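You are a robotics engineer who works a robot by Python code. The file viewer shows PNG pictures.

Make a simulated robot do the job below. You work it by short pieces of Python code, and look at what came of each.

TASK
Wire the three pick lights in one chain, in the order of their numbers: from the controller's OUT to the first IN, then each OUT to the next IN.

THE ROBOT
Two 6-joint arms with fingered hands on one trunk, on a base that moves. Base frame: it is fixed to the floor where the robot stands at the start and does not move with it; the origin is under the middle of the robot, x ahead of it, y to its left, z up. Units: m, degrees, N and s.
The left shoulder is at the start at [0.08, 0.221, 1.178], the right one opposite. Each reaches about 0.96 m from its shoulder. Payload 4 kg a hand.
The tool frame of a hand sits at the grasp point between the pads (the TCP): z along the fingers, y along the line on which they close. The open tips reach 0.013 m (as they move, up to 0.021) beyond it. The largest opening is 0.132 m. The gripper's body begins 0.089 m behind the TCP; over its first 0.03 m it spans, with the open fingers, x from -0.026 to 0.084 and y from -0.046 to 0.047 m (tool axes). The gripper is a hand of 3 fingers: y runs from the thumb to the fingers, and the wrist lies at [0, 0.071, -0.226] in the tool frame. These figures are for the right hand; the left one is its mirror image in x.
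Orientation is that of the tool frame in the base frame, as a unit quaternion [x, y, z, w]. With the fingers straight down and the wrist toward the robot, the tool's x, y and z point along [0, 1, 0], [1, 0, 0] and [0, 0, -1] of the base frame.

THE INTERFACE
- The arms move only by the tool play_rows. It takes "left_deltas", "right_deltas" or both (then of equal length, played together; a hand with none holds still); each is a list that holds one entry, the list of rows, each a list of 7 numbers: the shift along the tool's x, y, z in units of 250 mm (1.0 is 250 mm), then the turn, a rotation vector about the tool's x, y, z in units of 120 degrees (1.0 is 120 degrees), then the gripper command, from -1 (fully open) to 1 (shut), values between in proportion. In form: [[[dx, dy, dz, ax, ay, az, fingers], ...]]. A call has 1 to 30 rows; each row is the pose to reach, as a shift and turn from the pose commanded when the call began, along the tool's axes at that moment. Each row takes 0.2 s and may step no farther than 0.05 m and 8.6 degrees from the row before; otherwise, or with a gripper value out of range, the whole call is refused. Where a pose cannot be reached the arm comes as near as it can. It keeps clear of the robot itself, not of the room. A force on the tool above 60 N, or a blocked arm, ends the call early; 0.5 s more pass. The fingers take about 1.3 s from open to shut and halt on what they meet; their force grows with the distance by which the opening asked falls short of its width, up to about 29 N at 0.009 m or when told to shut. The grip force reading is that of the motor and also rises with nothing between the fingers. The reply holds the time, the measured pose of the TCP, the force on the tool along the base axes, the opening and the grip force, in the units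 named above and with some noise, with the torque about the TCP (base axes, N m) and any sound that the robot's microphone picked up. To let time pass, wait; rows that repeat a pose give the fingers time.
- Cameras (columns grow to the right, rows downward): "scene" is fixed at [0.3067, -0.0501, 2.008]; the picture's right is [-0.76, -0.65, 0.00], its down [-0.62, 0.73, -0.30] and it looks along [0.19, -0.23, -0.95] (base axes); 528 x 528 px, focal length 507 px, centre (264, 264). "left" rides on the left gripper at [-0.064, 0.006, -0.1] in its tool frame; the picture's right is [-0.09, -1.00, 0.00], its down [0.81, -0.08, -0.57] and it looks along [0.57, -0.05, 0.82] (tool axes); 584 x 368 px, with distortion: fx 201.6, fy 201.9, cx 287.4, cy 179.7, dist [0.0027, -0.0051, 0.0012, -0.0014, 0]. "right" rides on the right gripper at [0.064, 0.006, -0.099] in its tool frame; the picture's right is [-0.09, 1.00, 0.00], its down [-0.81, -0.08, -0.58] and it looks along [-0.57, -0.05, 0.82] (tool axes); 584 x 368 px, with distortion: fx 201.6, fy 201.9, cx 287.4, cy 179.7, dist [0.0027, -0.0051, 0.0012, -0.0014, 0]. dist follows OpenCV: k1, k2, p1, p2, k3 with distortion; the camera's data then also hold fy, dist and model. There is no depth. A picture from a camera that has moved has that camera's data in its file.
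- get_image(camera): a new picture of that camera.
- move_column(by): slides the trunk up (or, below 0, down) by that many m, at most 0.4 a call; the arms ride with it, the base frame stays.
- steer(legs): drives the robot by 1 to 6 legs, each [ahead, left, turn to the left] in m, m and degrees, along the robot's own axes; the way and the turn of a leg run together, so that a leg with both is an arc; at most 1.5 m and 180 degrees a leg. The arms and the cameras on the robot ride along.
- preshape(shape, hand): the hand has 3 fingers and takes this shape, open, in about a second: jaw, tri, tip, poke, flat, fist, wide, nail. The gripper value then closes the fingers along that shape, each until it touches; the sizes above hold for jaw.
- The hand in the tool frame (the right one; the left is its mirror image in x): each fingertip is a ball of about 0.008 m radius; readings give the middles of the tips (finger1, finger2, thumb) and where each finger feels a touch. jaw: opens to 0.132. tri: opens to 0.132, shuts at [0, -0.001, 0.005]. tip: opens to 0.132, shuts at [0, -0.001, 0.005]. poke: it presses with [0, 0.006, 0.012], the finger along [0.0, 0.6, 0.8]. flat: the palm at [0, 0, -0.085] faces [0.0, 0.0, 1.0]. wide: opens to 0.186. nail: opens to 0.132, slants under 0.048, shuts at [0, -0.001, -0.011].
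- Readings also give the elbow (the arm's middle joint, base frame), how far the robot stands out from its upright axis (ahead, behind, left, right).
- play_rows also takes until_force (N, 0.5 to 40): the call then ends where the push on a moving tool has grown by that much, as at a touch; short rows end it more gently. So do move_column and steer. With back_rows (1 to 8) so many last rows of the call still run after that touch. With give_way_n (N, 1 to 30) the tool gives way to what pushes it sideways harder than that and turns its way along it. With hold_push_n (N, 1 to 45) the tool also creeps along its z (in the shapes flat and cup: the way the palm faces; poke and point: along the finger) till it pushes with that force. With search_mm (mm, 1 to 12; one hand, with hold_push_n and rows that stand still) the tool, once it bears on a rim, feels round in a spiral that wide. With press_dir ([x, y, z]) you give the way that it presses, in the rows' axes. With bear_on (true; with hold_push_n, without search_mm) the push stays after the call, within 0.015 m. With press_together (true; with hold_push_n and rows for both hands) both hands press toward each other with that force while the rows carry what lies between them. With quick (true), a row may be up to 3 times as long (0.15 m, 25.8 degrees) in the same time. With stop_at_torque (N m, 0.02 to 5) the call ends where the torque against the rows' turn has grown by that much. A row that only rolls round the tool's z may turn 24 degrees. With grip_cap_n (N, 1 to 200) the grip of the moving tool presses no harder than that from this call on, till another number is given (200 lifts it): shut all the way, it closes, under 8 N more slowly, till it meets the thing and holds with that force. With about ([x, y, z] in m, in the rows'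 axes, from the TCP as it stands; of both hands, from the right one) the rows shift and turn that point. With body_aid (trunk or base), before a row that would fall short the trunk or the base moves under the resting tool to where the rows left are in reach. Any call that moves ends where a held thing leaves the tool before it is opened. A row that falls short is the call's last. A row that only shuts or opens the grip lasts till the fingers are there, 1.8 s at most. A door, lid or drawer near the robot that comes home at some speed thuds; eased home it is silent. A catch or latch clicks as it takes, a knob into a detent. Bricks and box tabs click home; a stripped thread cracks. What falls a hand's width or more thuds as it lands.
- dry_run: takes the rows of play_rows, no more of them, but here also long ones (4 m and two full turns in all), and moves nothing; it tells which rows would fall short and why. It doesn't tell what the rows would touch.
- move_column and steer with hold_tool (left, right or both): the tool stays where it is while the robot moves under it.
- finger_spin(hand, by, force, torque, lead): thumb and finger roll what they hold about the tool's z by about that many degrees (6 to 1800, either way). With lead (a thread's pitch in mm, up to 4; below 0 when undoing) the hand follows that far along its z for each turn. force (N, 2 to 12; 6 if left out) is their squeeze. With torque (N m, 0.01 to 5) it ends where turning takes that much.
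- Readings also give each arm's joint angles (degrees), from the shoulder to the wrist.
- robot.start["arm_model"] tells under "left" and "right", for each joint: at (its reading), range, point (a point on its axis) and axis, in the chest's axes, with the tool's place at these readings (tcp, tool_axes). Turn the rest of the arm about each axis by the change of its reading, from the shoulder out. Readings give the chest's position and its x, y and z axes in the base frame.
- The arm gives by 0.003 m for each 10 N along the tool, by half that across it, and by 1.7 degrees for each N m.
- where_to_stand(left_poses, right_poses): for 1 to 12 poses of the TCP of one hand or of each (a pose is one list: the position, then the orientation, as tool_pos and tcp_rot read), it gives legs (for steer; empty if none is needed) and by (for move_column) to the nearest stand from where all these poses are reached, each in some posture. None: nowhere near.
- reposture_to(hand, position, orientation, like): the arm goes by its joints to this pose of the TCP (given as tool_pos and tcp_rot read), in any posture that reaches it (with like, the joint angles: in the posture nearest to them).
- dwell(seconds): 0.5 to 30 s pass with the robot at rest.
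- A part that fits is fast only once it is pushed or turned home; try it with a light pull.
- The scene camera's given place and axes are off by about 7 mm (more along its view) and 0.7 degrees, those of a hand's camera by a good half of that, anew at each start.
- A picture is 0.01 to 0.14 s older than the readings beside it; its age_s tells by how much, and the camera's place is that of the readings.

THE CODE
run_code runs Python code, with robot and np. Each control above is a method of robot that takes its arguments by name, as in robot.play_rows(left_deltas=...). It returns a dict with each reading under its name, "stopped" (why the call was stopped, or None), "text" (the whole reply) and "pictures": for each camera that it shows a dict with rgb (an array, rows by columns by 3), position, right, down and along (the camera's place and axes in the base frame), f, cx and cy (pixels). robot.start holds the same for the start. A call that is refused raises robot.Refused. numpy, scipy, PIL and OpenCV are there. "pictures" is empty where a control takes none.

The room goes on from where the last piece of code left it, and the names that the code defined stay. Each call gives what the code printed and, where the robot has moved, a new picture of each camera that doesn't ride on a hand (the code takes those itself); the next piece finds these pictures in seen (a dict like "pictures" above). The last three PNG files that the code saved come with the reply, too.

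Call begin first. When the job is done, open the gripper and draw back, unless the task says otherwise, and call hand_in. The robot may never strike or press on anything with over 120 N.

Request:
begin()

```text
The code runs in /workdir/runs/start0.
clock: 0.0
left_tool_pos: [0.6883, 0.4427, 0.5864]
left_tcp_rot: [0.685, 0.685, 0.224, 0.105]
left_wrist_force: [-0.6, -0.2, 0.6]
left_ft_torque: [-0.01, -0.01, 0.0]
left_gripper_width: 0.1316
left_finger_force: 0.1
left_shape: jaw
left_fingertips: [[-0.0123, 0.0732, 0.0054], [0.0114, 0.0743, 0.0044], [0.0005, -0.0751, 0.0037]]
left_joint angles: [17.8, 38.7, 0.0, 42.5, -12.3, -91.2, -13.6]
left_elbow: [0.3309, 0.3041, 0.9076]
right_tool_pos: [0.2439, -0.2373, 1.2392]
right_tcp_rot: [0.707, 0.707, -0.001, 0.0]
right_wrist_force: [-0.1, 0.6, 0.5]
right_ft_torque: [-0.02, -0.03, 0.03]
right_gripper_width: 0.1316
right_finger_force: 0.1
right_shape: jaw
right_fingertips: [[0.0125, 0.0741, 0.005], [-0.0121, 0.0734, 0.0044], [0.0, -0.0745, 0.0046]]
right_joint angles: [4.2, 80.8, 0.0, 130.7, 2.9, 108.7, -2.3]
right_elbow: [0.4559, -0.2511, 1.1559]
trunk travel left (down, up): [-0.43, 0.41]
robot x, y, heading: [0.0005, -0.0007, -0.1]
stands out: [0.769, 0.29, 0.464, 0.301]
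chest position: [0.0032, 0.0003, 1.1767]
chest axes: [[1.0, 0.0, -0.0032], [0.0, 1.0, -0.0004], [0.0032, 0.0004, 1.0]]
at 0 s; pictures: scene
```

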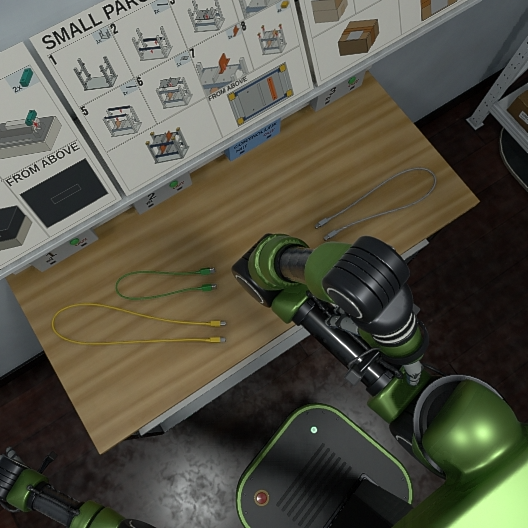

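```python
from PIL import Image
import json
print(robot.start.keys())
for k,v in robot.start.items():
    if k not in ('pictures','text'):
        print(k, v)
r = robot.get_image(camera='scene')
print(r.keys())
p = r['pictures']['scene']
print({k:v for k,v in p.items() if k!='rgb'})
Image.fromarray(p['rgb']).resize((1584,1584), Image.LANCZOS).save('scene.png')
for c in ['left','right']:
    r = robot.get_image(camera=c)
    p = r['pictures'][c]
    print({k:v for k,v in p.items() if k!='rgb'})
    Image.fromarray(p['rgb']).resize((1168,736), Image.LANCZOS).save(c+'.png')
```

```text
dict_keys(['stopped', 'text', 'clock', 'left_tool_pos', 'left_tcp_rot', 'left_wrist_force', 'left_ft_torque', 'left_gripper_width', 'left_finger_force', 'left_shape', 'left_fingertips', 'left_joint angles', 'left_elbow', 'right_tool_pos', 'right_tcp_rot', 'right_wrist_force', 'right_ft_torque', 'right_gripper_width', 'right_finger_force', 'right_shape', 'right_fingertips', 'right_joint angles', 'right_elbow', 'trunk travel left (down, up)', 'robot x, y, heading', 'stands out', 'chest position', 'chest axes', 'pictures', 'arm_model'])
stopped None
clock 0.0
left_tool_pos [0.6883, 0.4427, 0.5864]
left_tcp_rot [0.685, 0.685, 0.224, 0.105]
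left_wrist_force [-0.6, -0.2, 0.6]
left_ft_torque [-0.01, -0.01, 0.0]
left_gripper_width 0.1316
left_finger_force 0.1
left_shape jaw
left_fingertips [[-0.0123, 0.0732, 0.0054], [0.0114, 0.0743, 0.0044], [0.0005, -0.0751, 0.0037]]
left_joint angles [17.8, 38.7, 0.0, 42.5, -12.3, -91.2, -13.6]
left_elbow [0.3309, 0.3041, 0.9076]
right_tool_pos [0.2439, -0.2373, 1.2392]
right_tcp_rot [0.707, 0.707, -0.001, 0.0]
right_wrist_force [-0.1, 0.6, 0.5]
right_ft_torque [-0.02, -0.03, 0.03]
right_gripper_width 0.1316
right_finger_force 0.1
right_shape jaw
right_fingertips [[0.0125, 0.0741, 0.005], [-0.0121, 0.0734, 0.0044], [0.0, -0.0745, 0.0046]]
right_joint angles [4.2, 80.8, 0.0, 130.7, 2.9, 108.7, -2.3]
right_elbow [0.4559, -0.2511, 1.1559]
trunk travel left (down, up) [-0.43, 0.41]
robot x, y, heading [0.0005, -0.0007, -0.1]
stands out [0.769, 0.29, 0.464, 0.301]
chest position [0.0032, 0.0003, 1.1767]
chest axes [[1.0, 0.0, -0.0032], [0.0, 1.0, -0.0004], [0.0032, 0.0004, 1.0]]
arm_model {'left': {'at': [17.79, 38.71, 0.0, 42.49, -12.3, -91.15, -13.61], 'range': [[-107.0, 107.0], [-66.0, 124.0], [0.0, 0.0], [2.0, 147.0], [-164.0, 164.0], [-115.0, 115.0], [-172.0, 172.0]], 'point': [[0.0758, 0.2203, 0.1041], [0.0762, 0.2204, 0.0005], [0.1435, 0.2419, -0.0871], [0.3286, 0.3011, -0.2676], [0.4262, 0.3324, -0.3215], [0.6451, 0.4026, -0.3563], [0.6295, 0.4133, -0.4237]], 'axis': [[-0.0032, -0.0004, 1.0], [0.3055, -0.9522, 0.0006], [0.0, 0.0, 0.0], [0.3055, -0.9522, 0.0006], [-0.9415, -0.3019, 0.1498], [0.2681, -0.9402, -0.21], [0.2231, -0.1515, 0.9629]], 'slides': [False, False, False, False, False, False, False], 'tcp': [0.6849, 0.4426, -0.5859], 'tool_axes': [[-0.0401, 0.9856, 0.1643], [0.8895, -0.0397, 0.4551], [0.4551, 0.1644, -0.8751]]}, 'right': {'at': [4.22, 80.78, 0.0, 130.68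, 2.86, 108.73, -2.33], 'range': [[-107.0, 107.0], [-66.0, 124.0], [0.0, 0.0], [2.0, 147.0], [-164.0, 164.0], [-115.0, 115.0], [-172.0, 172.0]], 'point': [[0.0758, -0.2213, 0.1039], [0.0762, -0.2213, 0.0003], [0.187, -0.2295, -0.0174], [0.4515, -0.249, -0.0211], [0.4264, -0.2472, 0.092], [0.3047, -0.2384, 0.29], [0.26, -0.2384, 0.2361]], 'axis': [[0.0032, 0.0004, -1.0], [-0.0737, -0.9973, -0.0006], [0.0, 0.0, 0.0], [-0.0737, -0.9973, -0.0006], [-0.5232, 0.0381, 0.8514], [-0.0312, -0.9992, 0.0255], [-0.6385, 0.0003, -0.7696]], 'slides': [False, False, False, False, False, False, False], 'tcp': [0.2353, -0.2383, 0.064], 'tool_axes': [[-0.0001, 1.0, 0.0004], [1.0, 0.0001, 0.0056], [0.0056, 0.0004, -1.0]]}}
dict_keys(['stopped', 'text', 'taken', 'pictures'])
{'position': array([ 0.3067, -0.0501,  2.008 ]), 'right': array([-0.7621, -0.6475,  0.    ]), 'down': array([-0.6176,  0.7269, -0.3005]), 'along': array([ 0.1946, -0.229 , -0.9538]), 'f': 506.8, 'cx': 264.0, 'cy': 264.0, 'age_s': 0.084}
{'position': array([0.6531, 0.3632, 0.6664]), 'right': array([-0.8846, -0.0516, -0.4636]), 'down': array([-0.3582,  0.7116,  0.6043]), 'along': array([ 0.2987,  0.7006, -0.648 ]), 'f': 201.6, 'cx': 287.4, 'cy': 179.7, 'fy': 201.9, 'dist': array([ 0.0027, -0.0051,  0.0012, -0.0014,  0.    ]), 'model': 'radial', 'age_s': 0.047}
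{'position': array([ 0.2495, -0.1726,  1.339 ]), 'right': array([ 9.956e-01, -9.340e-02, -7.000e-04]), 'down': array([-0.076 , -0.8137,  0.5763]), 'along': array([-0.0543, -0.5738, -0.8172]), 'f': 201.6, 'cx': 287.4, 'cy': 179.7, 'fy': 201.9, 'dist': array([ 0.0027, -0.0051,  0.0012, -0.0014,  0.    ]), 'model': 'radial', 'age_s': 0.027}
at 0 s; pictures: scene.png, left.png, right.png
```

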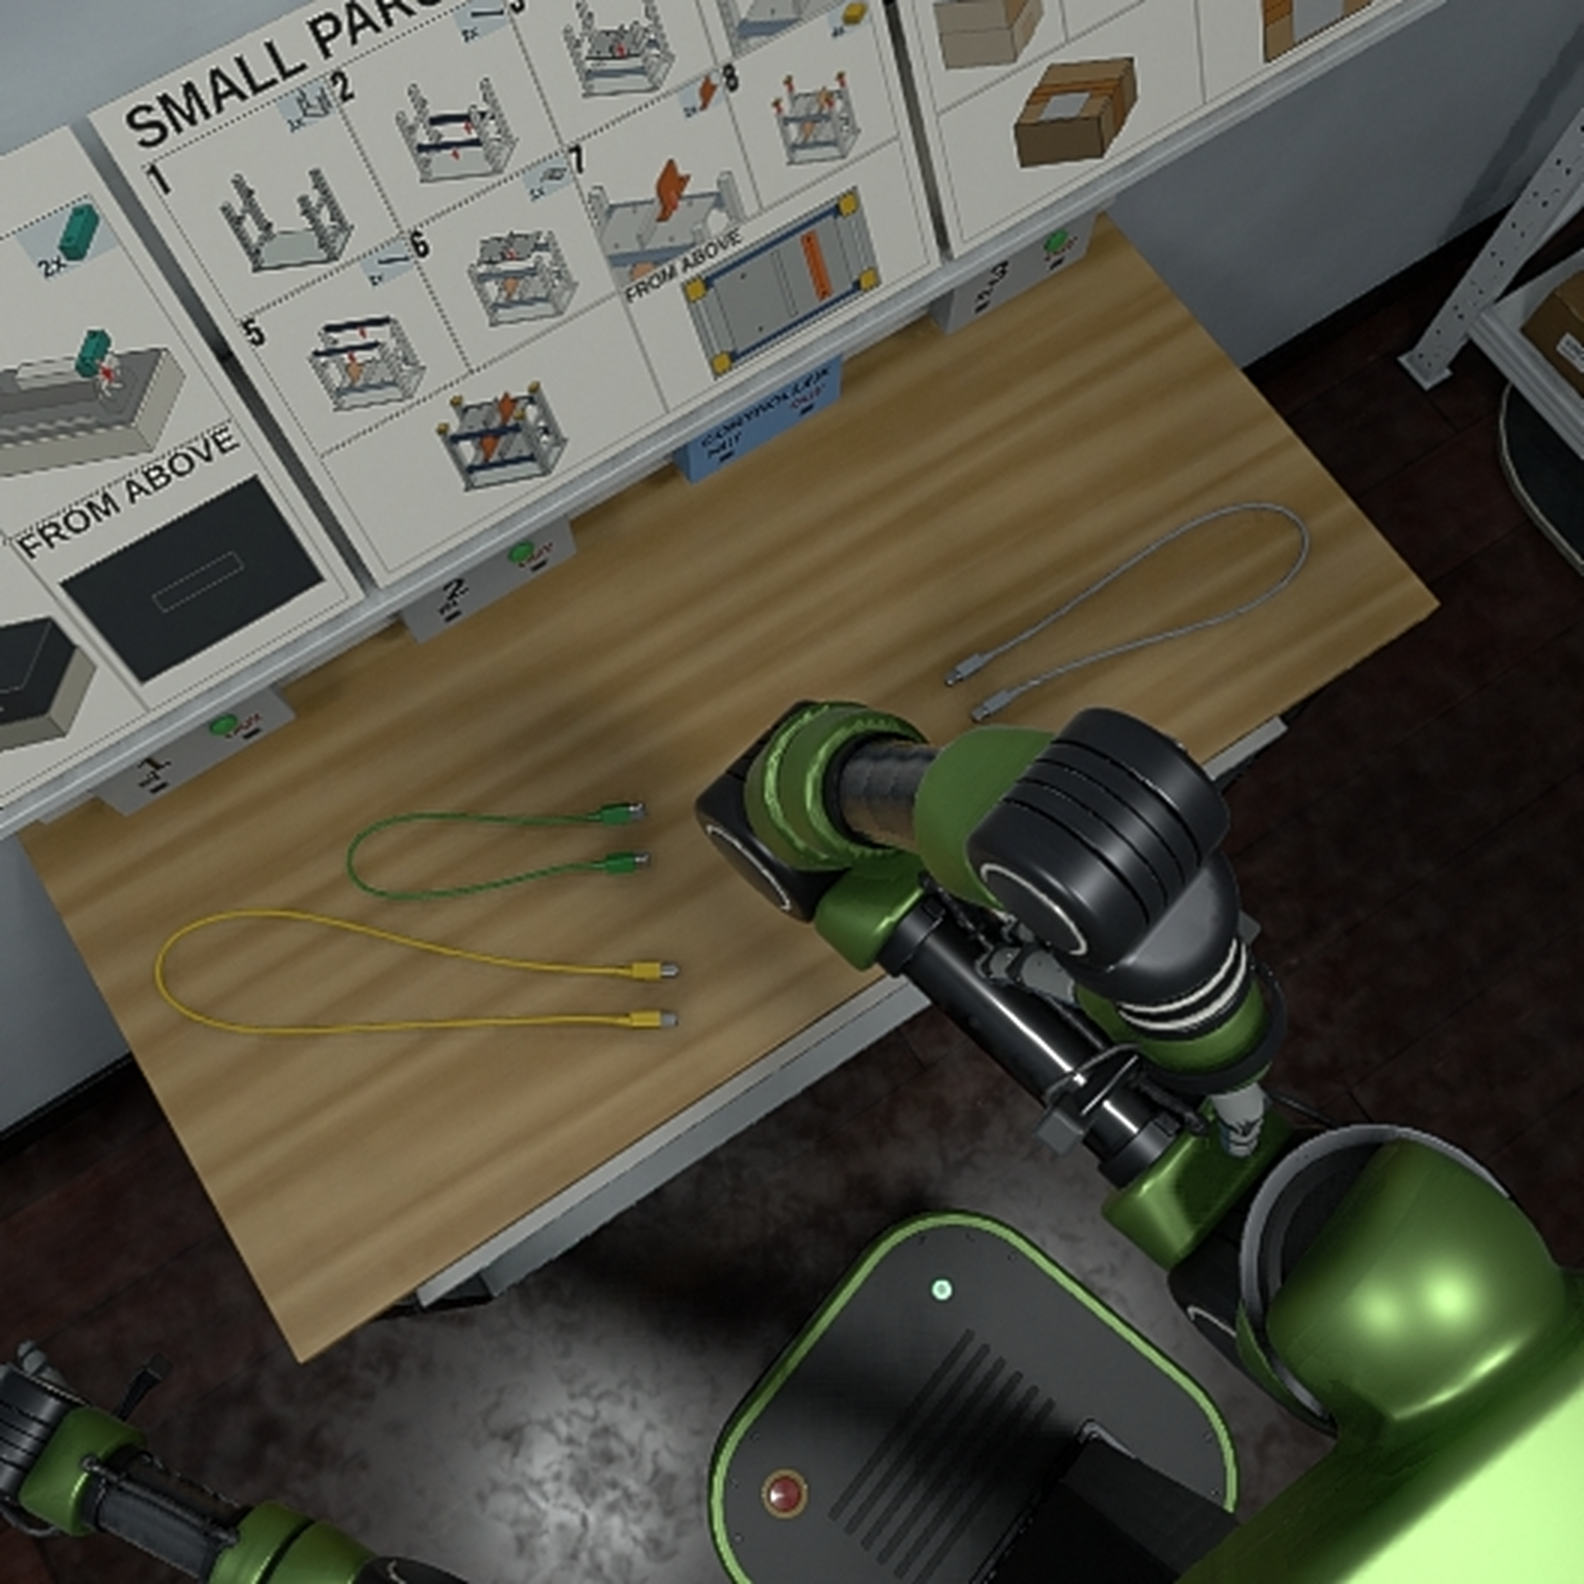

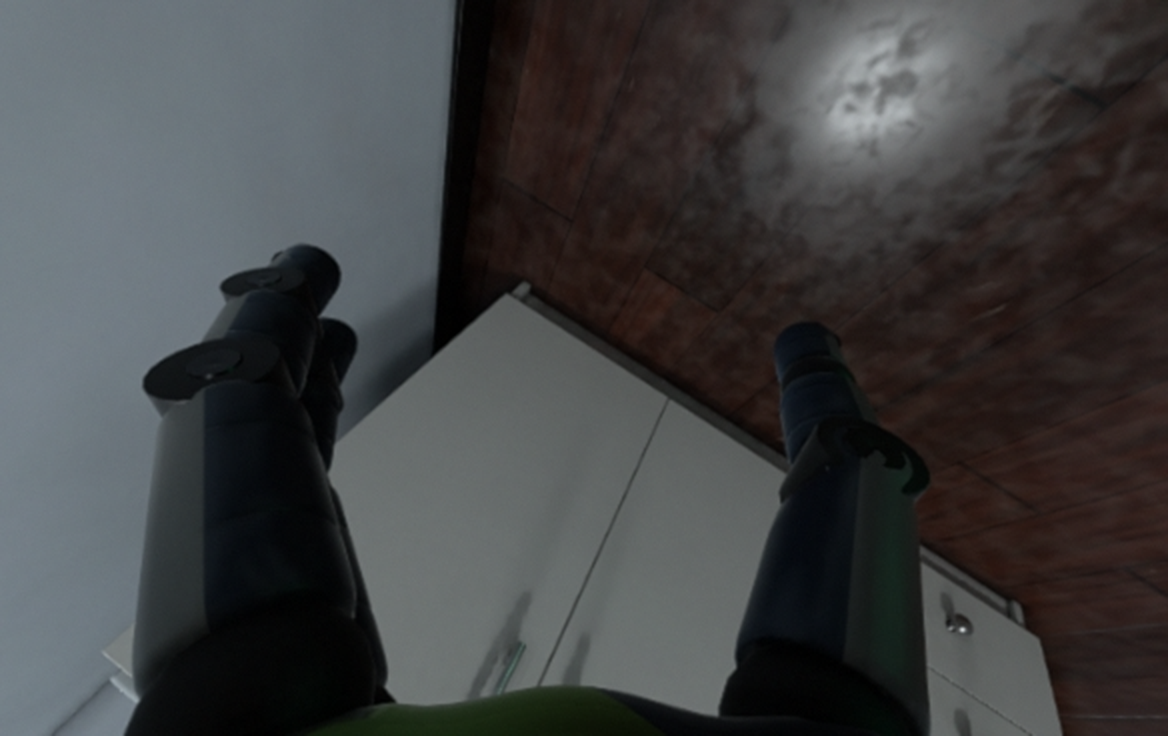

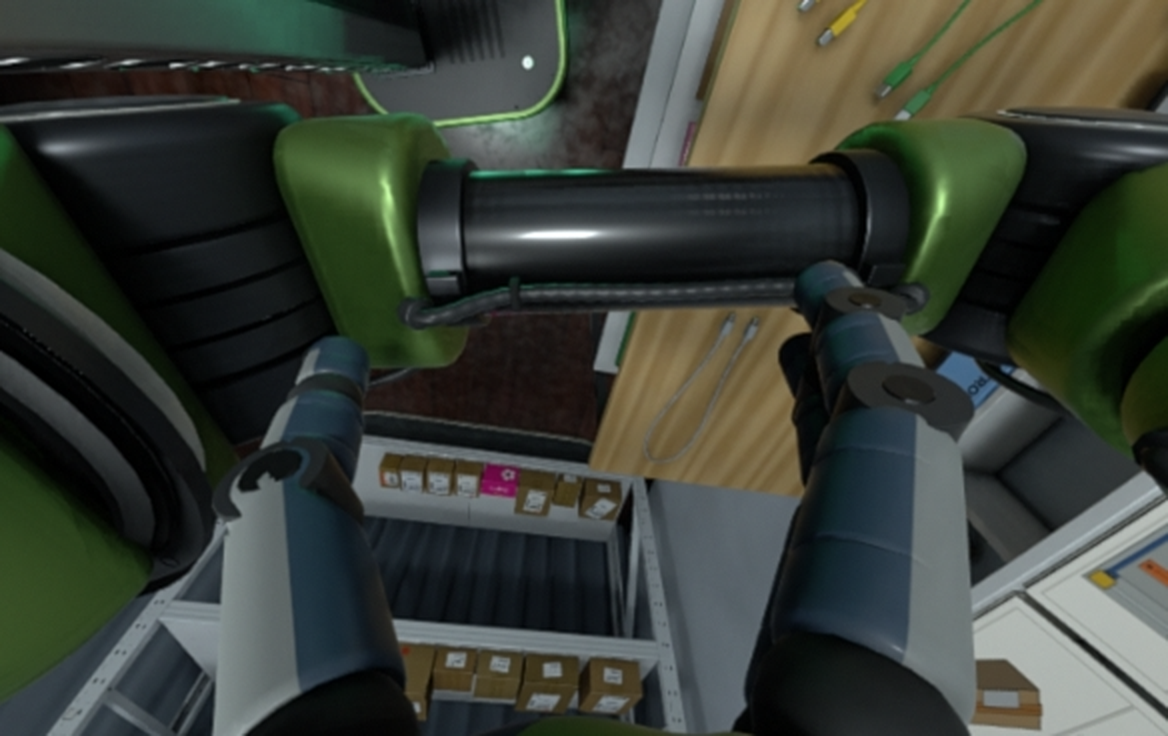

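```python
import cv2
from scipy.spatial.transform import Rotation as Rot
np.set_printoptions(precision=4, suppress=True, linewidth=150)
def grab(c):
    return robot.get_image(camera=c)['pictures'][c]
def ray(p,u,v):
    if 'dist' in p:
        K=np.array([[p['f'],0,p['cx']],[0,p['fy'],p['cy']],[0,0,1.]])
        x,y=cv2.undistortPoints(np.array([[[u,v]]],float),K,np.array(p['dist']))[0,0]
    else:
        x,y=(u-p['cx'])/p['f'],(v-p['cy'])/p['f']
    d=np.array(p['along'])+x*np.array(p['right'])+y*np.array(p['down'])
    return np.array(p['position'],float), d/np.linalg.norm(d)
def proj(p,X):
    X=np.atleast_2d(X)-np.array(p['position'])
    c=np.stack([X@p['right'],X@p['down'],X@p['along']],1)
    if 'dist' in p:
        K=np.array([[p['f'],0,p['cx']],[0,p['fy'],p['cy']],[0,0,1.]])
        return cv2.projectPoints(c.astype(float),np.zeros(3),np.zeros(3),K,np.array(p['dist']))[0][:,0]
    return np.stack([p['cx']+p['f']*c[:,0]/c[:,2],p['cy']+p['f']*c[:,1]/c[:,2]],1)
def tri(rays):
    A=np.zeros((3,3));b=np.zeros(3)
    for o,d in rays:
        M=np.eye(3)-np.outer(d,d);A+=M;b+=M@o
    X=np.linalg.solve(A,b)
    return X,[round(float(np.linalg.norm(np.cross(X-o,d))),4) for o,d in rays]
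def onz(p,u,v,z):
    o,d=ray(p,u,v);return o+d*(z-o[2])/d[2]
S0=grab('scene');R0=grab('right')
pairs={'y1':((678,969),(820,42)),'y2':((677,1020),(802,10)),'g2':((649,859),(880,95)),'gr1':((947,681),(756,320)),'gr2':((973,716),(731,315)),'corner':((1440,603),(590,467))}
for k,(a,b) in pairs.items():
    print(k,tri([ray(S0,a[0]/3,a[1]/3),ray(R0,b[0]/2,b[1]/2)]))
im=Image.fromarray(S0['rgb'])
im.crop((20,150,300,300)).resize((1680,900),Image.LANCZOS).save('a.png')
im.crop((200,50,400,200)).resize((1200,900),Image.LANCZOS).save('b.png')
```

```text
y1 (array([ 0.5339, -0.169 ,  0.7536]), [0.0028, 0.0028])
y2 (array([ 0.5061, -0.1375,  0.7553]), [0.0018, 0.0018])
g2 (array([ 0.6154, -0.2253,  0.7591]), [0.0005, 0.0005])
gr1 (array([ 0.5195, -0.5222,  0.7594]), [0.007, 0.007])
gr2 (array([ 0.4828, -0.5159,  0.7472]), [0.0076, 0.0076])
corner (array([ 0.226 , -0.8573,  0.766 ]), [0.0083, 0.0083])
at 0 s; pictures: a.png, b.png
```

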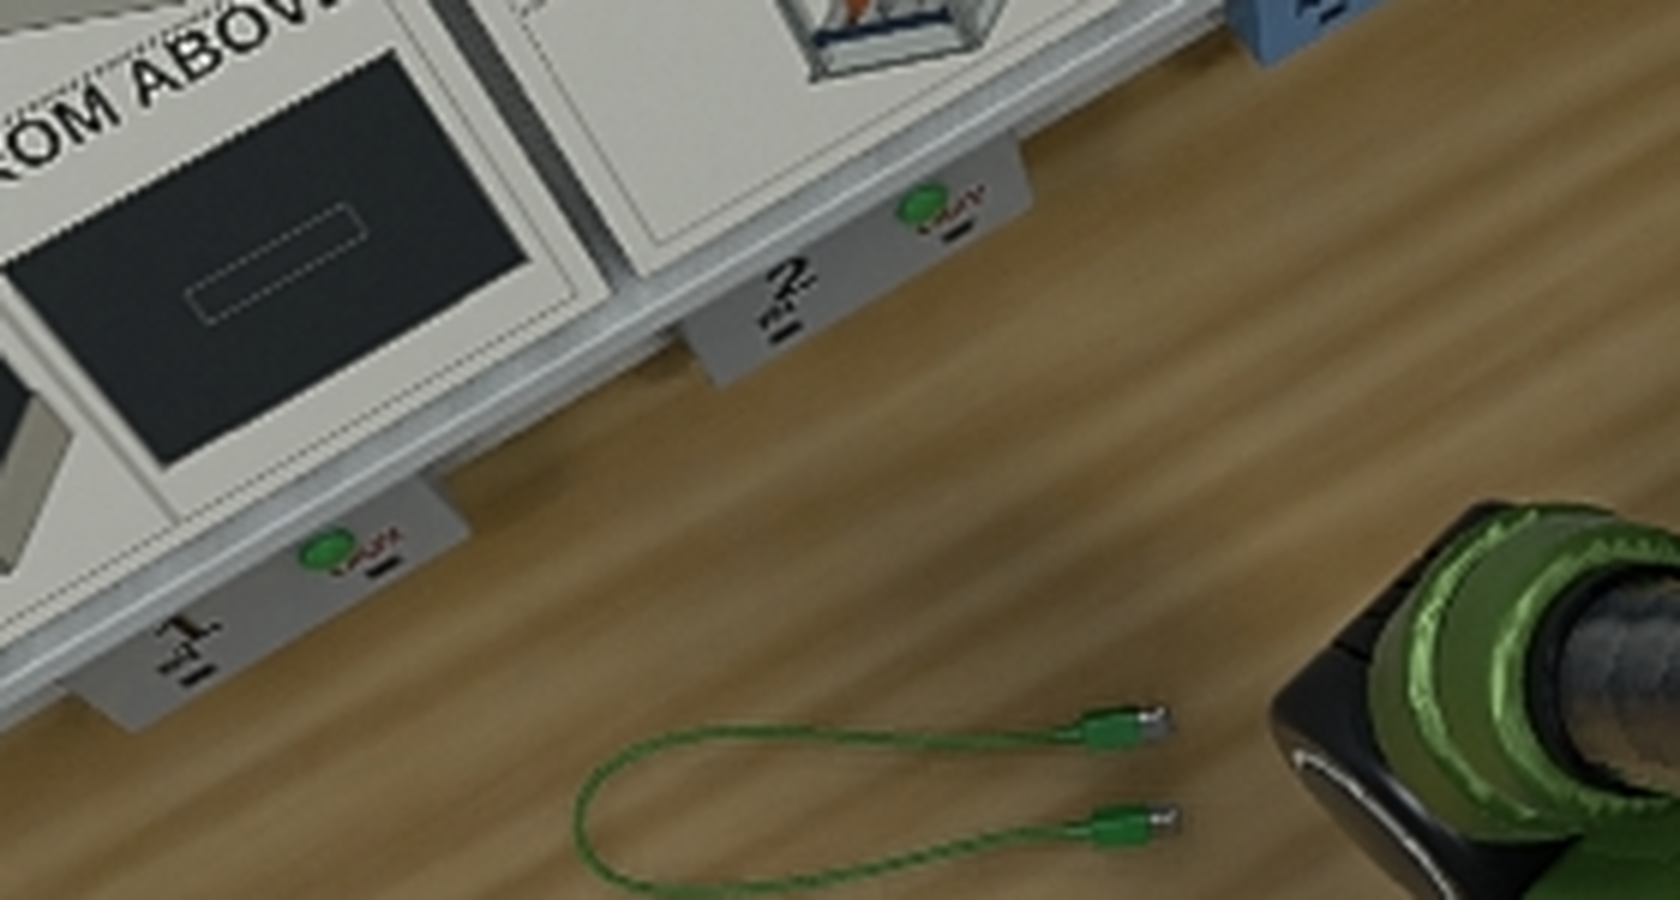

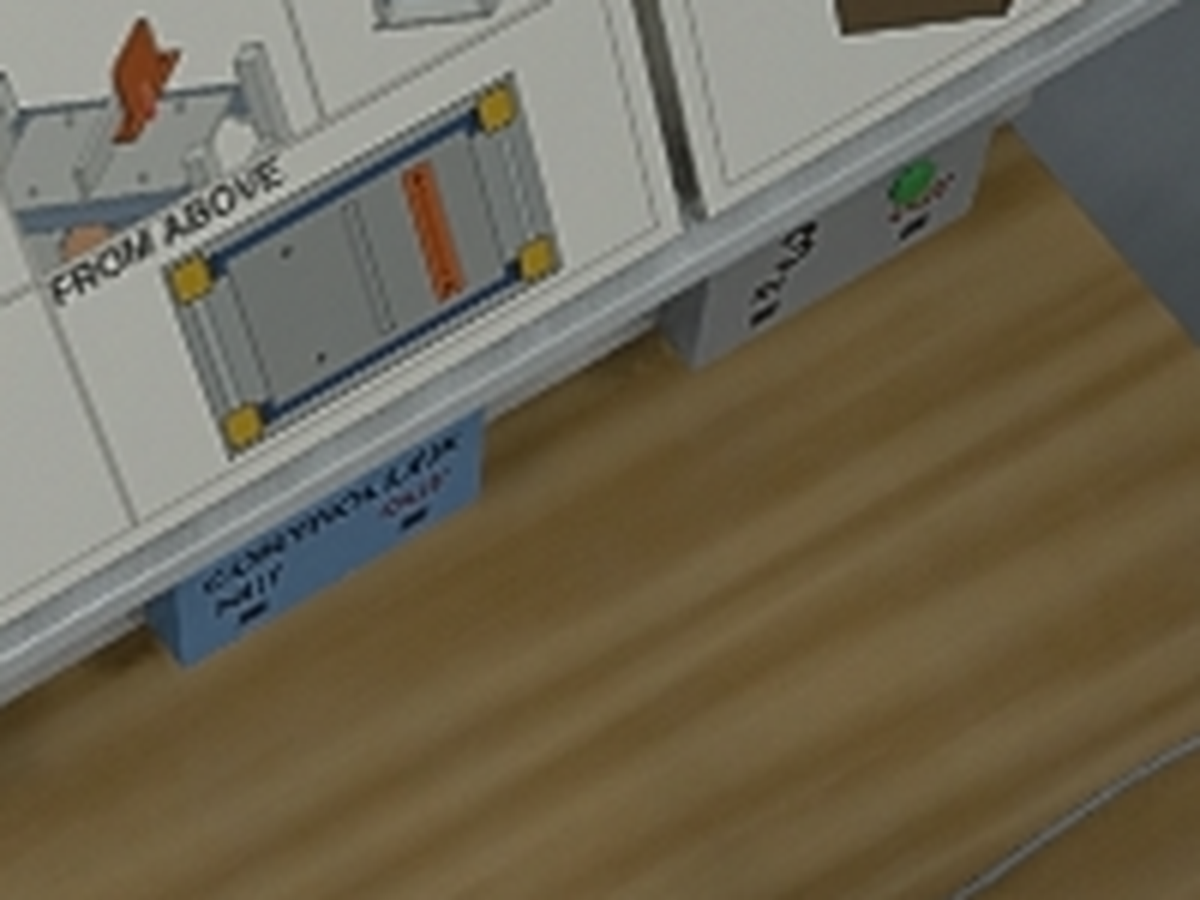

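```python
ZT=0.75
cs=[onz(S0,u/3,v/3,ZT) for u,v in [(301,1362),(1440,603),(1103,213),(20,835)]]
print(np.array(cs))
e=cs[0]-cs[1];print(np.linalg.norm(e), np.degrees(np.arctan2(e[1],e[0])))
e2=cs[3]-cs[0];print(np.linalg.norm(e2), np.degrees(np.arctan2(e2[1],e2[0])))
def plen(pts):
    P=np.array([onz(S0,u/3,v/3,ZT+.003) for u,v in pts]);return np.linalg.norm(np.diff(P,axis=0),axis=1).sum()
print('green',plen([(643,809),(600,818),(520,820),(430,815),(380,821),(355,842),(348,863),(358,885),(385,896),(430,897),(500,886),(560,873),(605,865),(649,859)]))
print('yellow',plen([(678,969),(630,971),(540,967),(450,951),(350,925),(270,912),(220,916),(180,934),(160,960),(158,985),(178,1012),(215,1027),(270,1032),(400,1027),(540,1021),(630,1019),(677,1020)]))
print('grey',plen([(947,681),(985,657),(1050,620),(1120,567),(1180,524),(1230,506),(1275,507),(1300,522),(1306,547),(1295,577),(1260,603),(1200,625),(1100,652),(1050,676),(1010,697),(973,716)]))
for k,(u,v) in {'1in':(158,789),'1out':(251,734),'2in':(453,615),'2out':(539,566),'net':(727,455),'cout':(807,409),'3in':(981,308),'3out':(1056,263)}.items():
    print(k,[onz(S0,u/3,v/3,z) for z in (0.85,0.95,1.05)])
```

```text
[[ 0.5534  0.2479  0.75  ]
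 [ 0.2333 -0.8673  0.75  ]
 [ 0.7172 -1.0067  0.75  ]
 [ 1.0441  0.1072  0.75  ]]
1.1602250644346752 73.98490011769135
0.5104623668094922 -15.997608923447967
green 0.5469298615732943
yellow 0.9210393066155186
grey 0.7721988432305029
1in [array([ 0.9307, -0.002 ,  0.85  ]), array([ 0.8768, -0.0062,  0.95  ]), array([ 0.8229, -0.0103,  1.05  ])]
1out [array([ 0.908 , -0.0825,  0.85  ]), array([ 0.8561, -0.0797,  0.95  ]), array([ 0.8042, -0.0769,  1.05  ])]
2in [array([ 0.8567, -0.2634,  0.85  ]), array([ 0.8092, -0.245 ,  0.95  ]), array([ 0.7617, -0.2266,  1.05  ])]
2out [array([ 0.833 , -0.3422,  0.85  ]), array([ 0.7876, -0.317 ,  0.95  ]), array([ 0.7421, -0.2917,  1.05  ])]
net [array([ 0.7819, -0.5232,  0.85  ]), array([ 0.7409, -0.4823,  0.95  ]), array([ 0.6998, -0.4415,  1.05  ])]
cout [array([ 0.7586, -0.602 ,  0.85  ]), array([ 0.7196, -0.5543,  0.95  ]), array([ 0.6805, -0.5067,  1.05  ])]
3in [array([ 0.7068, -0.78  ,  0.85  ]), array([ 0.6722, -0.717 ,  0.95  ]), array([ 0.6377, -0.6539,  1.05  ])]
3out [array([ 0.6846, -0.8605,  0.85  ]), array([ 0.652 , -0.7905,  0.95  ]), array([ 0.6193, -0.7206,  1.05  ])]
at 0 s; pictures: none, as the robot has not moved
```

```python
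from scipy.optimize import least_squares
AM=robot.start['arm_model']
ST=dict(robot.start)
def upd(r):
    for k,v in r.items():
        if k not in('pictures',): ST[k]=v
    return r
TH=np.radians(-16.0)
RB=Rot.from_euler('z',TH).as_matrix()   # bench axes in base frame
def b2w(p): return RB@np.array(p,float)
def w2b(p): return np.array(p,float)@RB
def chest():
    return np.array(ST['chest position']), np.array(ST['chest axes']).T
def fk_c(h,q):
    m=AM[h];R=np.eye(3);t=np.zeros(3);pts=[]
    for i in range(7):
        a=np.array(m['axis'][i]);p=np.array(m['point'][i])
        pts.append(R@p+t)
        if i==2: continue
        Ri=Rot.from_rotvec(a/np.linalg.norm(a)*np.radians(q[i]-m['at'][i])).as_matrix()
        t=t+R@(p-Ri@p);R=R@Ri
    return R@np.array(m['tcp'])+t, R@np.array(m['tool_axes']).T, np.array(pts)
def fk(h,q,ch=None):
    cp,cR=ch or chest();p,R,pts=fk_c(h,q)
    return cp+cR@p,cR@R,cp+pts@cR.T
IDX=[0,1,3,4,5,6]
def ik(h,p,R,q0,ch=None):
    rg=np.array(AM[h]['range'])[IDX]
    def f(x):
        q=np.zeros(7);q[IDX]=x;pp,RR,_=fk(h,q,ch)
        return np.r_[(pp-p),0.3*Rot.from_matrix(RR@R.T).as_rotvec()]
    x0=np.clip(np.array(q0,float)[IDX],rg[:,0]+.01,rg[:,1]-.01)
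    s=least_squares(f,x0,bounds=(rg[:,0],rg[:,1]),max_nfev=60)
    q=np.zeros(7);q[IDX]=s.x
    return q,np.linalg.norm(s.fun)
def ik_all(h,p,R,ch=None,n=16):
    rg=np.array(AM[h]['range']);out=[];rs=np.random.RandomState(0)
    for i in range(n):
        q,e=ik(h,p,R,rs.uniform(rg[:,0],rg[:,1])*0.8,ch)
        if e<1e-3 and not any(np.abs(q-o).max()<3 for o in out): out.append(q)
    return out
def pose(h):
    return np.array(ST[h+'_tool_pos']),Rot.from_quat(ST[h+'_tcp_rot']).as_matrix()
def joints(h): return np.array(ST[h+'_joint angles'])
for h in('left','right'):
    p,R,pts=fk(h,joints(h));print(p,pose(h)[0],np.degrees(Rot.from_matrix(R@pose(h)[1].T).as_rotvec()));print(pts)
def toolR(h,yaw,pitch,roll=0):
    # yaw in bench frame, pitch = how far the fingers point below the horizontal; camera on top
    y_,p_=np.radians(yaw),np.radians(pitch)
    f=np.array([np.cos(y_),np.sin(y_),0]);l=np.array([-np.sin(y_),np.cos(y_),0])
    z=f*np.cos(p_)-np.array([0,0,1])*np.sin(p_)
    y=l if h=='left' else -l
    x=np.cross(y,z)
    return RB@np.stack([x,y,z],1)@Rot.from_euler('z',roll,degrees=True).as_matrix()
print(w2b(cs))
import time
t=time.time()
for h,P,yaw,pit in [('right',(0.65,-0.2,0.95),0,0),('right',(0.65,-0.2,0.95),20,0),('right',(0.83,-0.2,0.9),0,40),('left',(0.83,0.24,0.9),0,40),('left',(0.56,-0.01,0.76),-123,50),('left',(0.56,-0.01,0.76),-123,70),('right',(0.62,-0.37,0.76),86,50)]:
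    print(h,P,yaw,pit,[q.round(0) for q in ik_all(h,b2w(P),toolR(h,yaw,pit),n=8)])
print(time.time()-t)
```

```text
[0.6859 0.4427 0.5883] [0.6883 0.4427 0.5864] [ 0.048  -0.0481  0.0378]
[[0.0793 0.2206 1.2805]
 [0.0794 0.2207 1.1769]
 [0.1464 0.2422 1.089 ]
 [0.3309 0.3013 0.9079]
 [0.4283 0.3326 0.8537]
 [0.6471 0.4028 0.8181]
 [0.6312 0.4135 0.7508]]
[ 0.2385 -0.2381  1.2401] [ 0.2439 -0.2373  1.2392] [ 0.039  -0.2269  0.0362]
[[ 0.0793 -0.221   1.2804]
 [ 0.0794 -0.221   1.1768]
 [ 0.1902 -0.2292  1.1588]
 [ 0.4546 -0.2486  1.1544]
 [ 0.4298 -0.2467  1.2675]
 [ 0.3086 -0.2379  1.4658]
 [ 0.2638 -0.238   1.4121]]
[[ 0.4637  0.3908  0.75  ]
 [ 0.4634 -0.7694  0.75  ]
 [ 0.9669 -0.77    0.75  ]
 [ 0.9741  0.3909  0.75  ]]
right (0.65, -0.2, 0.95) 0 0 [array([ 32.,  -8.,   0., 130.,  70., -61.,  37.]), array([  32.,   -8.,    0.,  130., -110.,   61., -143.])]
right (0.65, -0.2, 0.95) 20 0 [array([ 41.,   2.,   0., 120.,  87., -86.,  32.]), array([  41.,    2.,    0.,  120.,  -93.,   86., -148.])]
right (0.83, -0.2, 0.9) 0 40 [array([ 25.,  31.,   0.,  95.,  47., -84.,  76.]), array([  25.,   31.,    0.,   95., -133.,   84., -104.])]
left (0.83, 0.24, 0.9) 0 40 [array([  -9.,   50.,    0.,   60., -132.,   72., -115.]), array([ -9.,  50.,   0.,  60.,  48., -72.,  65.])]
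left (0.56, -0.01, 0.76) -123 50 []
left (0.56, -0.01, 0.76) -123 70 []
right (0.62, -0.37, 0.76) 86 50 []
3.004512310028076
at 0 s; pictures: none, as the robot has not moved
```

```python
r=upd(robot.move_column(by=0.25))
print(r['text'])
for h,P,yaw,pit in [('right',(0.50,-0.25,1.10),0,0),('right',(0.50,-0.25,1.10),0,-15),('left',(0.5,0.35,1.1),0,0),('left',(0.5,0.35,1.1),-20,0)]:
    print(h,P,yaw,pit,[q.round(0) for q in ik_all(h,b2w(P),toolR(h,yaw,pit),n=8)])
```

```text
clock: 3.7
left_tool_pos: [0.6891, 0.4436, 0.8356]
left_tcp_rot: [0.686, 0.685, 0.223, 0.105]
left_wrist_force: [-0.1, 0.3, 0.5]
left_ft_torque: [0.01, 0.0, 0.02]
left_gripper_width: 0.1316
left_finger_force: 0.1
left_shape: jaw
left_fingertips: [[-0.0123, 0.0732, 0.0054], [0.0114, 0.0743, 0.0044], [0.0005, -0.0751, 0.0037]]
left_joint angles: [17.8, 38.7, 0.0, 42.6, -12.3, -91.3, -13.7]
left_elbow: [0.3317, 0.3024, 1.1599]
right_tool_pos: [0.2439, -0.2374, 1.4886]
right_tcp_rot: [0.707, 0.707, -0.001, 0.0]
right_wrist_force: [0.9, 0.4, -0.9]
right_ft_torque: [0.04, -0.01, -0.02]
right_gripper_width: 0.1316
right_finger_force: 0.1
right_shape: jaw
right_fingertips: [[0.0125, 0.0741, 0.005], [-0.0121, 0.0734, 0.0044], [0.0, -0.0745, 0.0046]]
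right_joint angles: [4.3, 80.9, 0.0, 130.7, 2.9, 108.6, -2.3]
right_elbow: [0.4548, -0.2511, 1.403]
trunk travel left (down, up): [-0.68, 0.16]
robot x, y, heading: [0.0005, -0.0007, -0.1]
stands out: [0.77, 0.29, 0.464, 0.301]
chest position: [0.006, 0.0001, 1.4264]
chest axes: [[1.0, 0.0, -0.0034], [0.0, 1.0, -0.0003], [0.0034, 0.0003, 1.0]]
right (0.5, -0.25, 1.1) 0 0 [array([ 60., -30.,   0., 129.,  89., -84.,   9.]), array([  60.,  -30.,    0.,  129.,  -91.,   84., -171.])]
right (0.5, -0.25, 1.1) 0 -15 [array([ 59., -29.,   0., 119., -78.,  84., 169.]), array([ 59., -29.,   0., 119., 102., -84., -11.])]
left (0.5, 0.35, 1.1) 0 0 [array([ 20.,  -9.,   0., 114.,  86., -76.,  15.]), array([  20.,   -9.,    0.,  114.,  -94.,   76., -165.])]
left (0.5, 0.35, 1.1) -20 0 [array([  25.,    2.,    0.,  102.,   93., -101.,   14.]), array([  25.,    2.,    0.,  102.,  -87.,  101., -166.])]
at 4 s; pictures: scene
```

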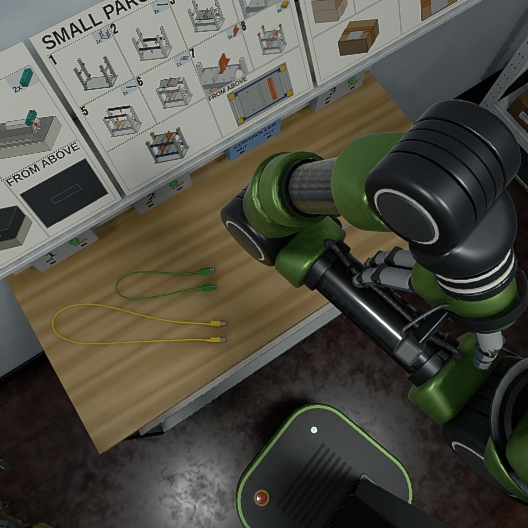

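```python
from scipy.spatial.transform import Slerp
GR={'left':-1.0,'right':-1.0}
def mkrows(p0,R0,p1,R1,g0,g1,step=0.03,astep=6.0,n=None):
    d=R0.T@(np.array(p1)-p0);rv=Rot.from_matrix(R0.T@R1).as_rotvec()
    if n is None: n=max(1,int(np.ceil(max(np.linalg.norm(d)/step,np.degrees(np.linalg.norm(rv))/astep))))
    return [list(map(float,np.r_[d*s/0.25,np.degrees(rv)*s/120,g0+(g1-g0)*s])) for s in np.arange(1,n+1)/n]
def brief(r,h):
    p,R=pose(h)
    print(h,'t',r.get('clock'),'pos_b',w2b(p),'F_b',w2b(ST[h+'_wrist_force']).round(1),'w',ST[h+'_gripper_width'],'gf',ST[h+'_finger_force'],'q',ST[h+'_joint angles'],'stopped:',r['stopped'])
    extra=[l for l in r['text'].split('\n') if not any(l.startswith(k) for k in ('clock','left_','right_','trunk travel','robot x','stands out','chest'))]
    if extra: print('  >',' | '.join(extra))
def go(h,p=None,R=None,g=None,step=0.03,astep=6.0,quiet=False,**kw):
    p0,R0=pose(h)
    p=p0 if p is None else np.array(p);R=R0 if R is None else R
    g=GR[h] if g is None else g
    rows=mkrows(p0,R0,p,R,g,g,step,astep)
    if len(rows)>30:
        s=28/len(rows)
        pm=p0+(p-p0)*s;Rm=R0@Rot.from_rotvec(Rot.from_matrix(R0.T@R).as_rotvec()*s).as_matrix()
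        r=go(h,pm,Rm,g,step,astep,True,**kw)
        if r['stopped']: brief(r,h);return r
        return go(h,p,R,g,step,astep,quiet,**kw)
    r=upd(robot.play_rows(**{h+'_deltas':[rows]},**kw));GR[h]=g
    if not quiet: brief(r,h)
    return r
def dry(h,p,R):
    p0,R0=pose(h)
    rows=mkrows(p0,R0,p,R,GR[h],GR[h],n=20)
    r=robot.dry_run(**{h+'_deltas':[rows]});print(r['text']);return r
def quat(R): return [float(x) for x in Rot.from_matrix(R).as_quat()]
def jpath(h,q1,n=8):
    q0=joints(h)
    for s in np.linspace(0,1,n+1):
        p,R,pts=fk(h,q0+(q1-q0)*s);print('  tcp',w2b(p).round(2),'wrist',w2b(pts[5]).round(2),'elbow',w2b(pts[3]).round(2))
Pr=b2w((0.55,-0.25,1.15));Rr=toolR('right',0,10)
qr,e=ik('right',Pr,Rr,[40,0,0,110,70,-65,35]);print(qr,e)
jpath('right',qr)
Pl=b2w((0.50,0.45,1.12));Rl=toolR('left',-10,20)
ql,e=ik('left',Pl,Rl,joints('left'));print(ql,e)
jpath('left',ql)
dry('left',Pl,Rl)
```

```text
[ 50.7973 -19.6555   0.     137.9354  76.1333 -80.8264  36.8391] 4.293254063366628e-11
  tcp [ 0.3  -0.16  1.49] wrist [ 0.36 -0.14  1.72] elbow [ 0.51 -0.11  1.4 ]
  tcp [ 0.24 -0.23  1.52] wrist [ 0.42 -0.16  1.66] elbow [ 0.5  -0.15  1.32]
  tcp [ 0.24 -0.29  1.59] wrist [ 0.46 -0.19  1.59] elbow [ 0.47 -0.19  1.25]
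  tcp [ 0.31 -0.33  1.65] wrist [ 0.48 -0.22  1.52] elbow [ 0.42 -0.22  1.18]
  tcp [ 0.43 -0.36  1.65] wrist [ 0.48 -0.26  1.44] elbow [ 0.36 -0.23  1.12]
  tcp [ 0.54 -0.38  1.58] wrist [ 0.46 -0.29  1.37] elbow [ 0.29 -0.24  1.08]
  tcp [ 0.61 -0.37  1.44] wrist [ 0.43 -0.31  1.3 ] elbow [ 0.21 -0.22  1.06]
  tcp [ 0.62 -0.33  1.28] wrist [ 0.38 -0.32  1.24] elbow [ 0.13 -0.19  1.05]
  tcp [ 0.55 -0.25  1.15] wrist [ 0.33 -0.32  1.19] elbow [ 0.07 -0.14  1.06]
[  32.4493   11.4767    0.      107.1827   81.1568 -105.9983   39.2088] 1.1321119505668865e-09
  tcp [0.54 0.62 0.84] wrist [0.51 0.57 1.07] elbow [0.24 0.38 1.16]
  tcp [0.55 0.61 0.85] wrist [0.49 0.58 1.08] elbow [0.22 0.38 1.14]
  tcp [0.56 0.59 0.87] wrist [0.47 0.58 1.09] elbow [0.2  0.37 1.13]
  tcp [0.56 0.58 0.9 ] wrist [0.45 0.59 1.11] elbow [0.18 0.37 1.12]
  tcp [0.56 0.56 0.94] wrist [0.42 0.59 1.12] elbow [0.16 0.36 1.1 ]
  tcp [0.56 0.54 0.98] wrist [0.39 0.58 1.14] elbow [0.15 0.35 1.09]
  tcp [0.55 0.51 1.02] wrist [0.37 0.58 1.16] elbow [0.13 0.34 1.08]
  tcp [0.53 0.48 1.07] wrist [0.33 0.57 1.18] elbow [0.11 0.33 1.07]
  tcp [0.5  0.45 1.12] wrist [0.3  0.56 1.2 ] elbow [0.09 0.32 1.07]
left hand would fall short: row 8, 9, 10, 11, 12, 13, 14, 15, 16, 17, 18, 19, 20 (row 8: joint 5 at its end (1 is at the shoulder); short by 0.008 m and 2.0 degrees; another posture of the arm reaches the last pose; with body_aid the robot looks for a place from which the rows are in reach)
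left fingertips at the last pose, as now bent (base frame): [[0.643, 0.356, 1.132], [0.636, 0.359, 1.109], [0.574, 0.224, 1.12]]
at 4 s; pictures: scene
```

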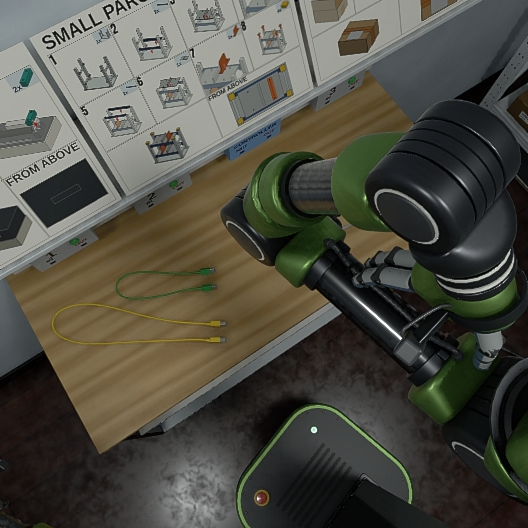

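```python
def goq(h,q):
    p,R,_=fk(h,q)
    r=upd(robot.reposture_to(hand=h,position=[float(x) for x in p],orientation=quat(R),like=[float(x) for x in q]));brief(r,h);return r
goq('left',ql)
q0=joints('right')
qm=np.array([20,35,0,120,40,10,15.])
jpath('right',qm,4)
goq('right',qm)
goq('right',qr)
def snap(c,name=None,sc=2,crop=None):
    p=grab(c);im=Image.fromarray(p['rgb'])
    if crop: im=im.crop(crop)
    im.resize((im.width*sc,im.height*sc),Image.LANCZOS).save((name or c)+'.png');return p
L1=snap('left');R1=snap('right')
```

```text
Traceback (most recent call last):
  File "code7", line 5, in <module>
    goq('left',ql)
    ~~~^^^^^^^^^^^
  File "code7", line 4, in goq
    r=upd(robot.reposture_to(hand=h,position=[float(x) for x in p],orientation=quat(R),like=[float(x) for x in q]));brief(r,h);return r
          ~~~~~~~~~~~~~~~~~~^^^^^^^^^^^^^^^^^^^^^^^^^^^^^^^^^^^^^^^^^^^^^^^^^^^^^^^^^^^^^^^^^^^^^^^^^^^^^^^^^^^^^^
Refused: it found no way there; nothing moved
at 4 s; pictures: scene
```

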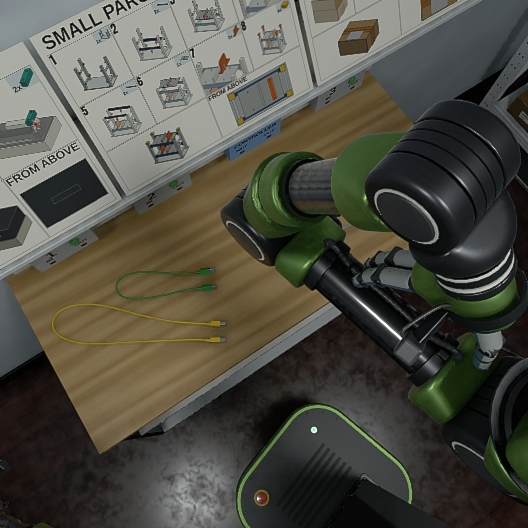

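```python
def jrows(h,q1,step=0.035,astep=6.5):
    q0=joints(h);p0,R0=pose(h);pf,Rf,_=fk(h,q0)
    dp=p0-pf
    ss=np.linspace(0,1,201);P=[fk(h,q0+(q1-q0)*s)[:2] for s in ss]
    c=[0]
    for a,b in zip(P[:-1],P[1:]):
        c.append(c[-1]+max(np.linalg.norm(a[0]-b[0])/step,np.degrees(Rot.from_matrix(a[1].T@b[1]).magnitude())/astep))
    n=int(np.ceil(c[-1]));rows=[];qs=[]
    for s in np.interp(np.arange(1,n+1)*c[-1]/n,c,ss):
        q=q0+(q1-q0)*s;p,R,_=fk(h,q);qs.append(q)
        rows.append(list(map(float,np.r_[R0.T@(p+dp*(1-s)-p0)/0.25,np.degrees(Rot.from_matrix(R0.T@R).as_rotvec())/120,GR[h]])))
    return rows,qs
Pl=b2w((0.56,0.42,1.10));Rl=toolR('left',0,15)
ql,e=ik('left',Pl,Rl,joints('left'));print(ql,e)
rows,qs=jrows('left',ql);print(len(rows))
print(robot.dry_run(left_deltas=[rows[:30]])['text'])
qm=np.array([20,35,0,120,40,10,15.])
jpath('right',qm,4)
rows,qs=jrows('right',qm);print(len(rows))
print(robot.dry_run(right_deltas=[rows[:30]])['text'])
```

```text
[ 22.337    7.0285   0.     106.1184  75.2472 -84.876   34.6476] 1.0788750202065462e-10
16
every row is in reach
left fingertips at the last pose, as now bent (base frame): [[0.681, 0.317, 1.112], [0.675, 0.318, 1.089], [0.636, 0.175, 1.101]]
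  tcp [ 0.3  -0.16  1.49] wrist [ 0.36 -0.14  1.72] elbow [ 0.51 -0.11  1.4 ]
  tcp [ 0.25 -0.23  1.54] wrist [ 0.44 -0.15  1.67] elbow [ 0.5  -0.14  1.33]
  tcp [ 0.29 -0.28  1.62] wrist [ 0.5  -0.17  1.6 ] elbow [ 0.48 -0.17  1.26]
  tcp [ 0.41 -0.31  1.68] wrist [ 0.54 -0.19  1.52] elbow [ 0.44 -0.19  1.2 ]
  tcp [ 0.57 -0.32  1.65] wrist [ 0.56 -0.22  1.43] elbow [ 0.39 -0.21  1.14]
24
right hand would fall short: row 1, 2, 3, 4, 5, 6, 7, 8, 9, 10, 11, 12, 13 (row 1: the arm would meet the robot's body; short by 0.015 m and 6.0 degrees; another posture of the arm reaches the last pose; with body_aid the robot looks for a place from which the rows are in reach)
right fingertips at the last pose, as now bent (base frame): [[0.391, -0.478, 1.619], [0.404, -0.498, 1.611], [0.514, -0.443, 1.695]]
at 4 s; pictures: scene
```

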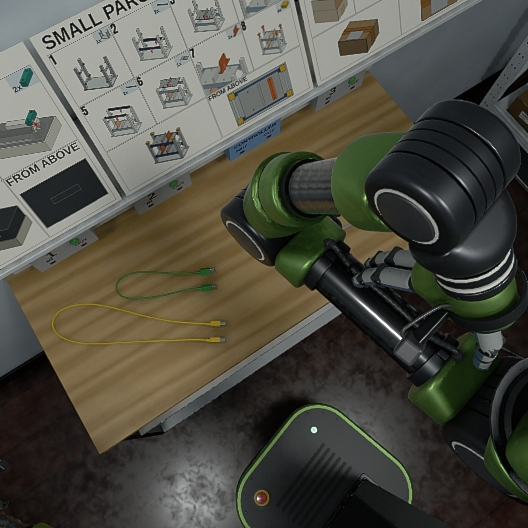

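```python
def goj(h,q1,check=True,**kw):
    q1=np.array(q1,float)
    while True:
        rows,qs=jrows(h,q1,**kw)
        if check:
            t=robot.dry_run(**{h+'_deltas':[rows[:30]]})['text']
            if not t.startswith('every row'): print('DRY:',t);return None
        r=upd(robot.play_rows(**{h+'_deltas':[rows[:30]]}))
        if r['stopped'] or len(rows)<=30: brief(r,h);return r
goj('left',ql)
for qm in ([4,75,0,115,3,108,-2],[4,70,0,115,3,85,-2],[4,65,0,125,3,70,-2]):
    qm=np.array(qm,float);jpath('right',qm,2)
    rows,qs=jrows('right',qm);print(len(rows))
    print(robot.dry_run(right_deltas=[rows[:30]])['text'])
def snap(c,name=None,sc=2,crop=None):
    p=grab(c);im=Image.fromarray(p['rgb'])
    if crop: im=im.crop(crop)
    im.resize((im.width*sc,im.height*sc),Image.LANCZOS).save((name or c)+'.png');return p
L1=snap('left')
```

```text
left t 7.6 pos_b [0.5606 0.4218 1.1008] F_b [ 0.8  0.2 -0.2] w 0.1316 gf 0.1 q [22.3, 7.0, 0.0, 106.6, 75.1, -84.9, 34.9] stopped: None
  > left joints allow a turn about the tool's z of: [220.0, -120.0]
  tcp [ 0.3  -0.16  1.49] wrist [ 0.36 -0.14  1.72] elbow [ 0.51 -0.11  1.41]
  tcp [ 0.31 -0.16  1.51] wrist [ 0.42 -0.13  1.72] elbow [ 0.5  -0.11  1.39]
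  tcp [ 0.33 -0.16  1.53] wrist [ 0.48 -0.12  1.71] elbow [ 0.5  -0.11  1.37]
4
every row is in reach
right fingertips at the last pose, as now bent (base frame): [[0.344, -0.23, 1.497], [0.344, -0.254, 1.497], [0.206, -0.243, 1.553]]
  tcp [ 0.3  -0.16  1.49] wrist [ 0.36 -0.14  1.72] elbow [ 0.51 -0.11  1.41]
  tcp [ 0.28 -0.17  1.53] wrist [ 0.43 -0.13  1.71] elbow [ 0.5  -0.11  1.37]
  tcp [ 0.29 -0.17  1.59] wrist [ 0.5  -0.11  1.68] elbow [ 0.5  -0.12  1.34]
8
right hand would fall short: row 1, 2, 3, 4, 5, 6, 7, 8 (row 1: the arm would meet the robot's body; short by 0.01 m and 5.0 degrees; another posture of the arm reaches the last pose; with body_aid the robot looks for a place from which the rows are in reach)
right fingertips at the last pose, as now bent (base frame): [[0.276, -0.228, 1.53], [0.276, -0.252, 1.529], [0.181, -0.242, 1.644]]
  tcp [ 0.3  -0.16  1.49] wrist [ 0.36 -0.14  1.72] elbow [ 0.51 -0.11  1.41]
  tcp [ 0.25 -0.18  1.53] wrist [ 0.42 -0.13  1.69] elbow [ 0.5  -0.11  1.35]
  tcp [ 0.24 -0.18  1.6 ] wrist [ 0.46 -0.12  1.65] elbow [ 0.49 -0.12  1.3 ]
10
right hand would fall short: row 1, 2, 3, 4, 5, 6, 7, 8, 9, 10 (row 1: the arm would meet the robot's body; short by 0.013 m and 5.0 degrees; another posture of the arm reaches the last pose; with body_aid the robot looks for a place from which the rows are in reach)
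right fingertips at the last pose, as now bent (base frame): [[0.213, -0.226, 1.53], [0.213, -0.25, 1.53], [0.139, -0.239, 1.659]]
at 8 s; pictures: scene, left.png
```

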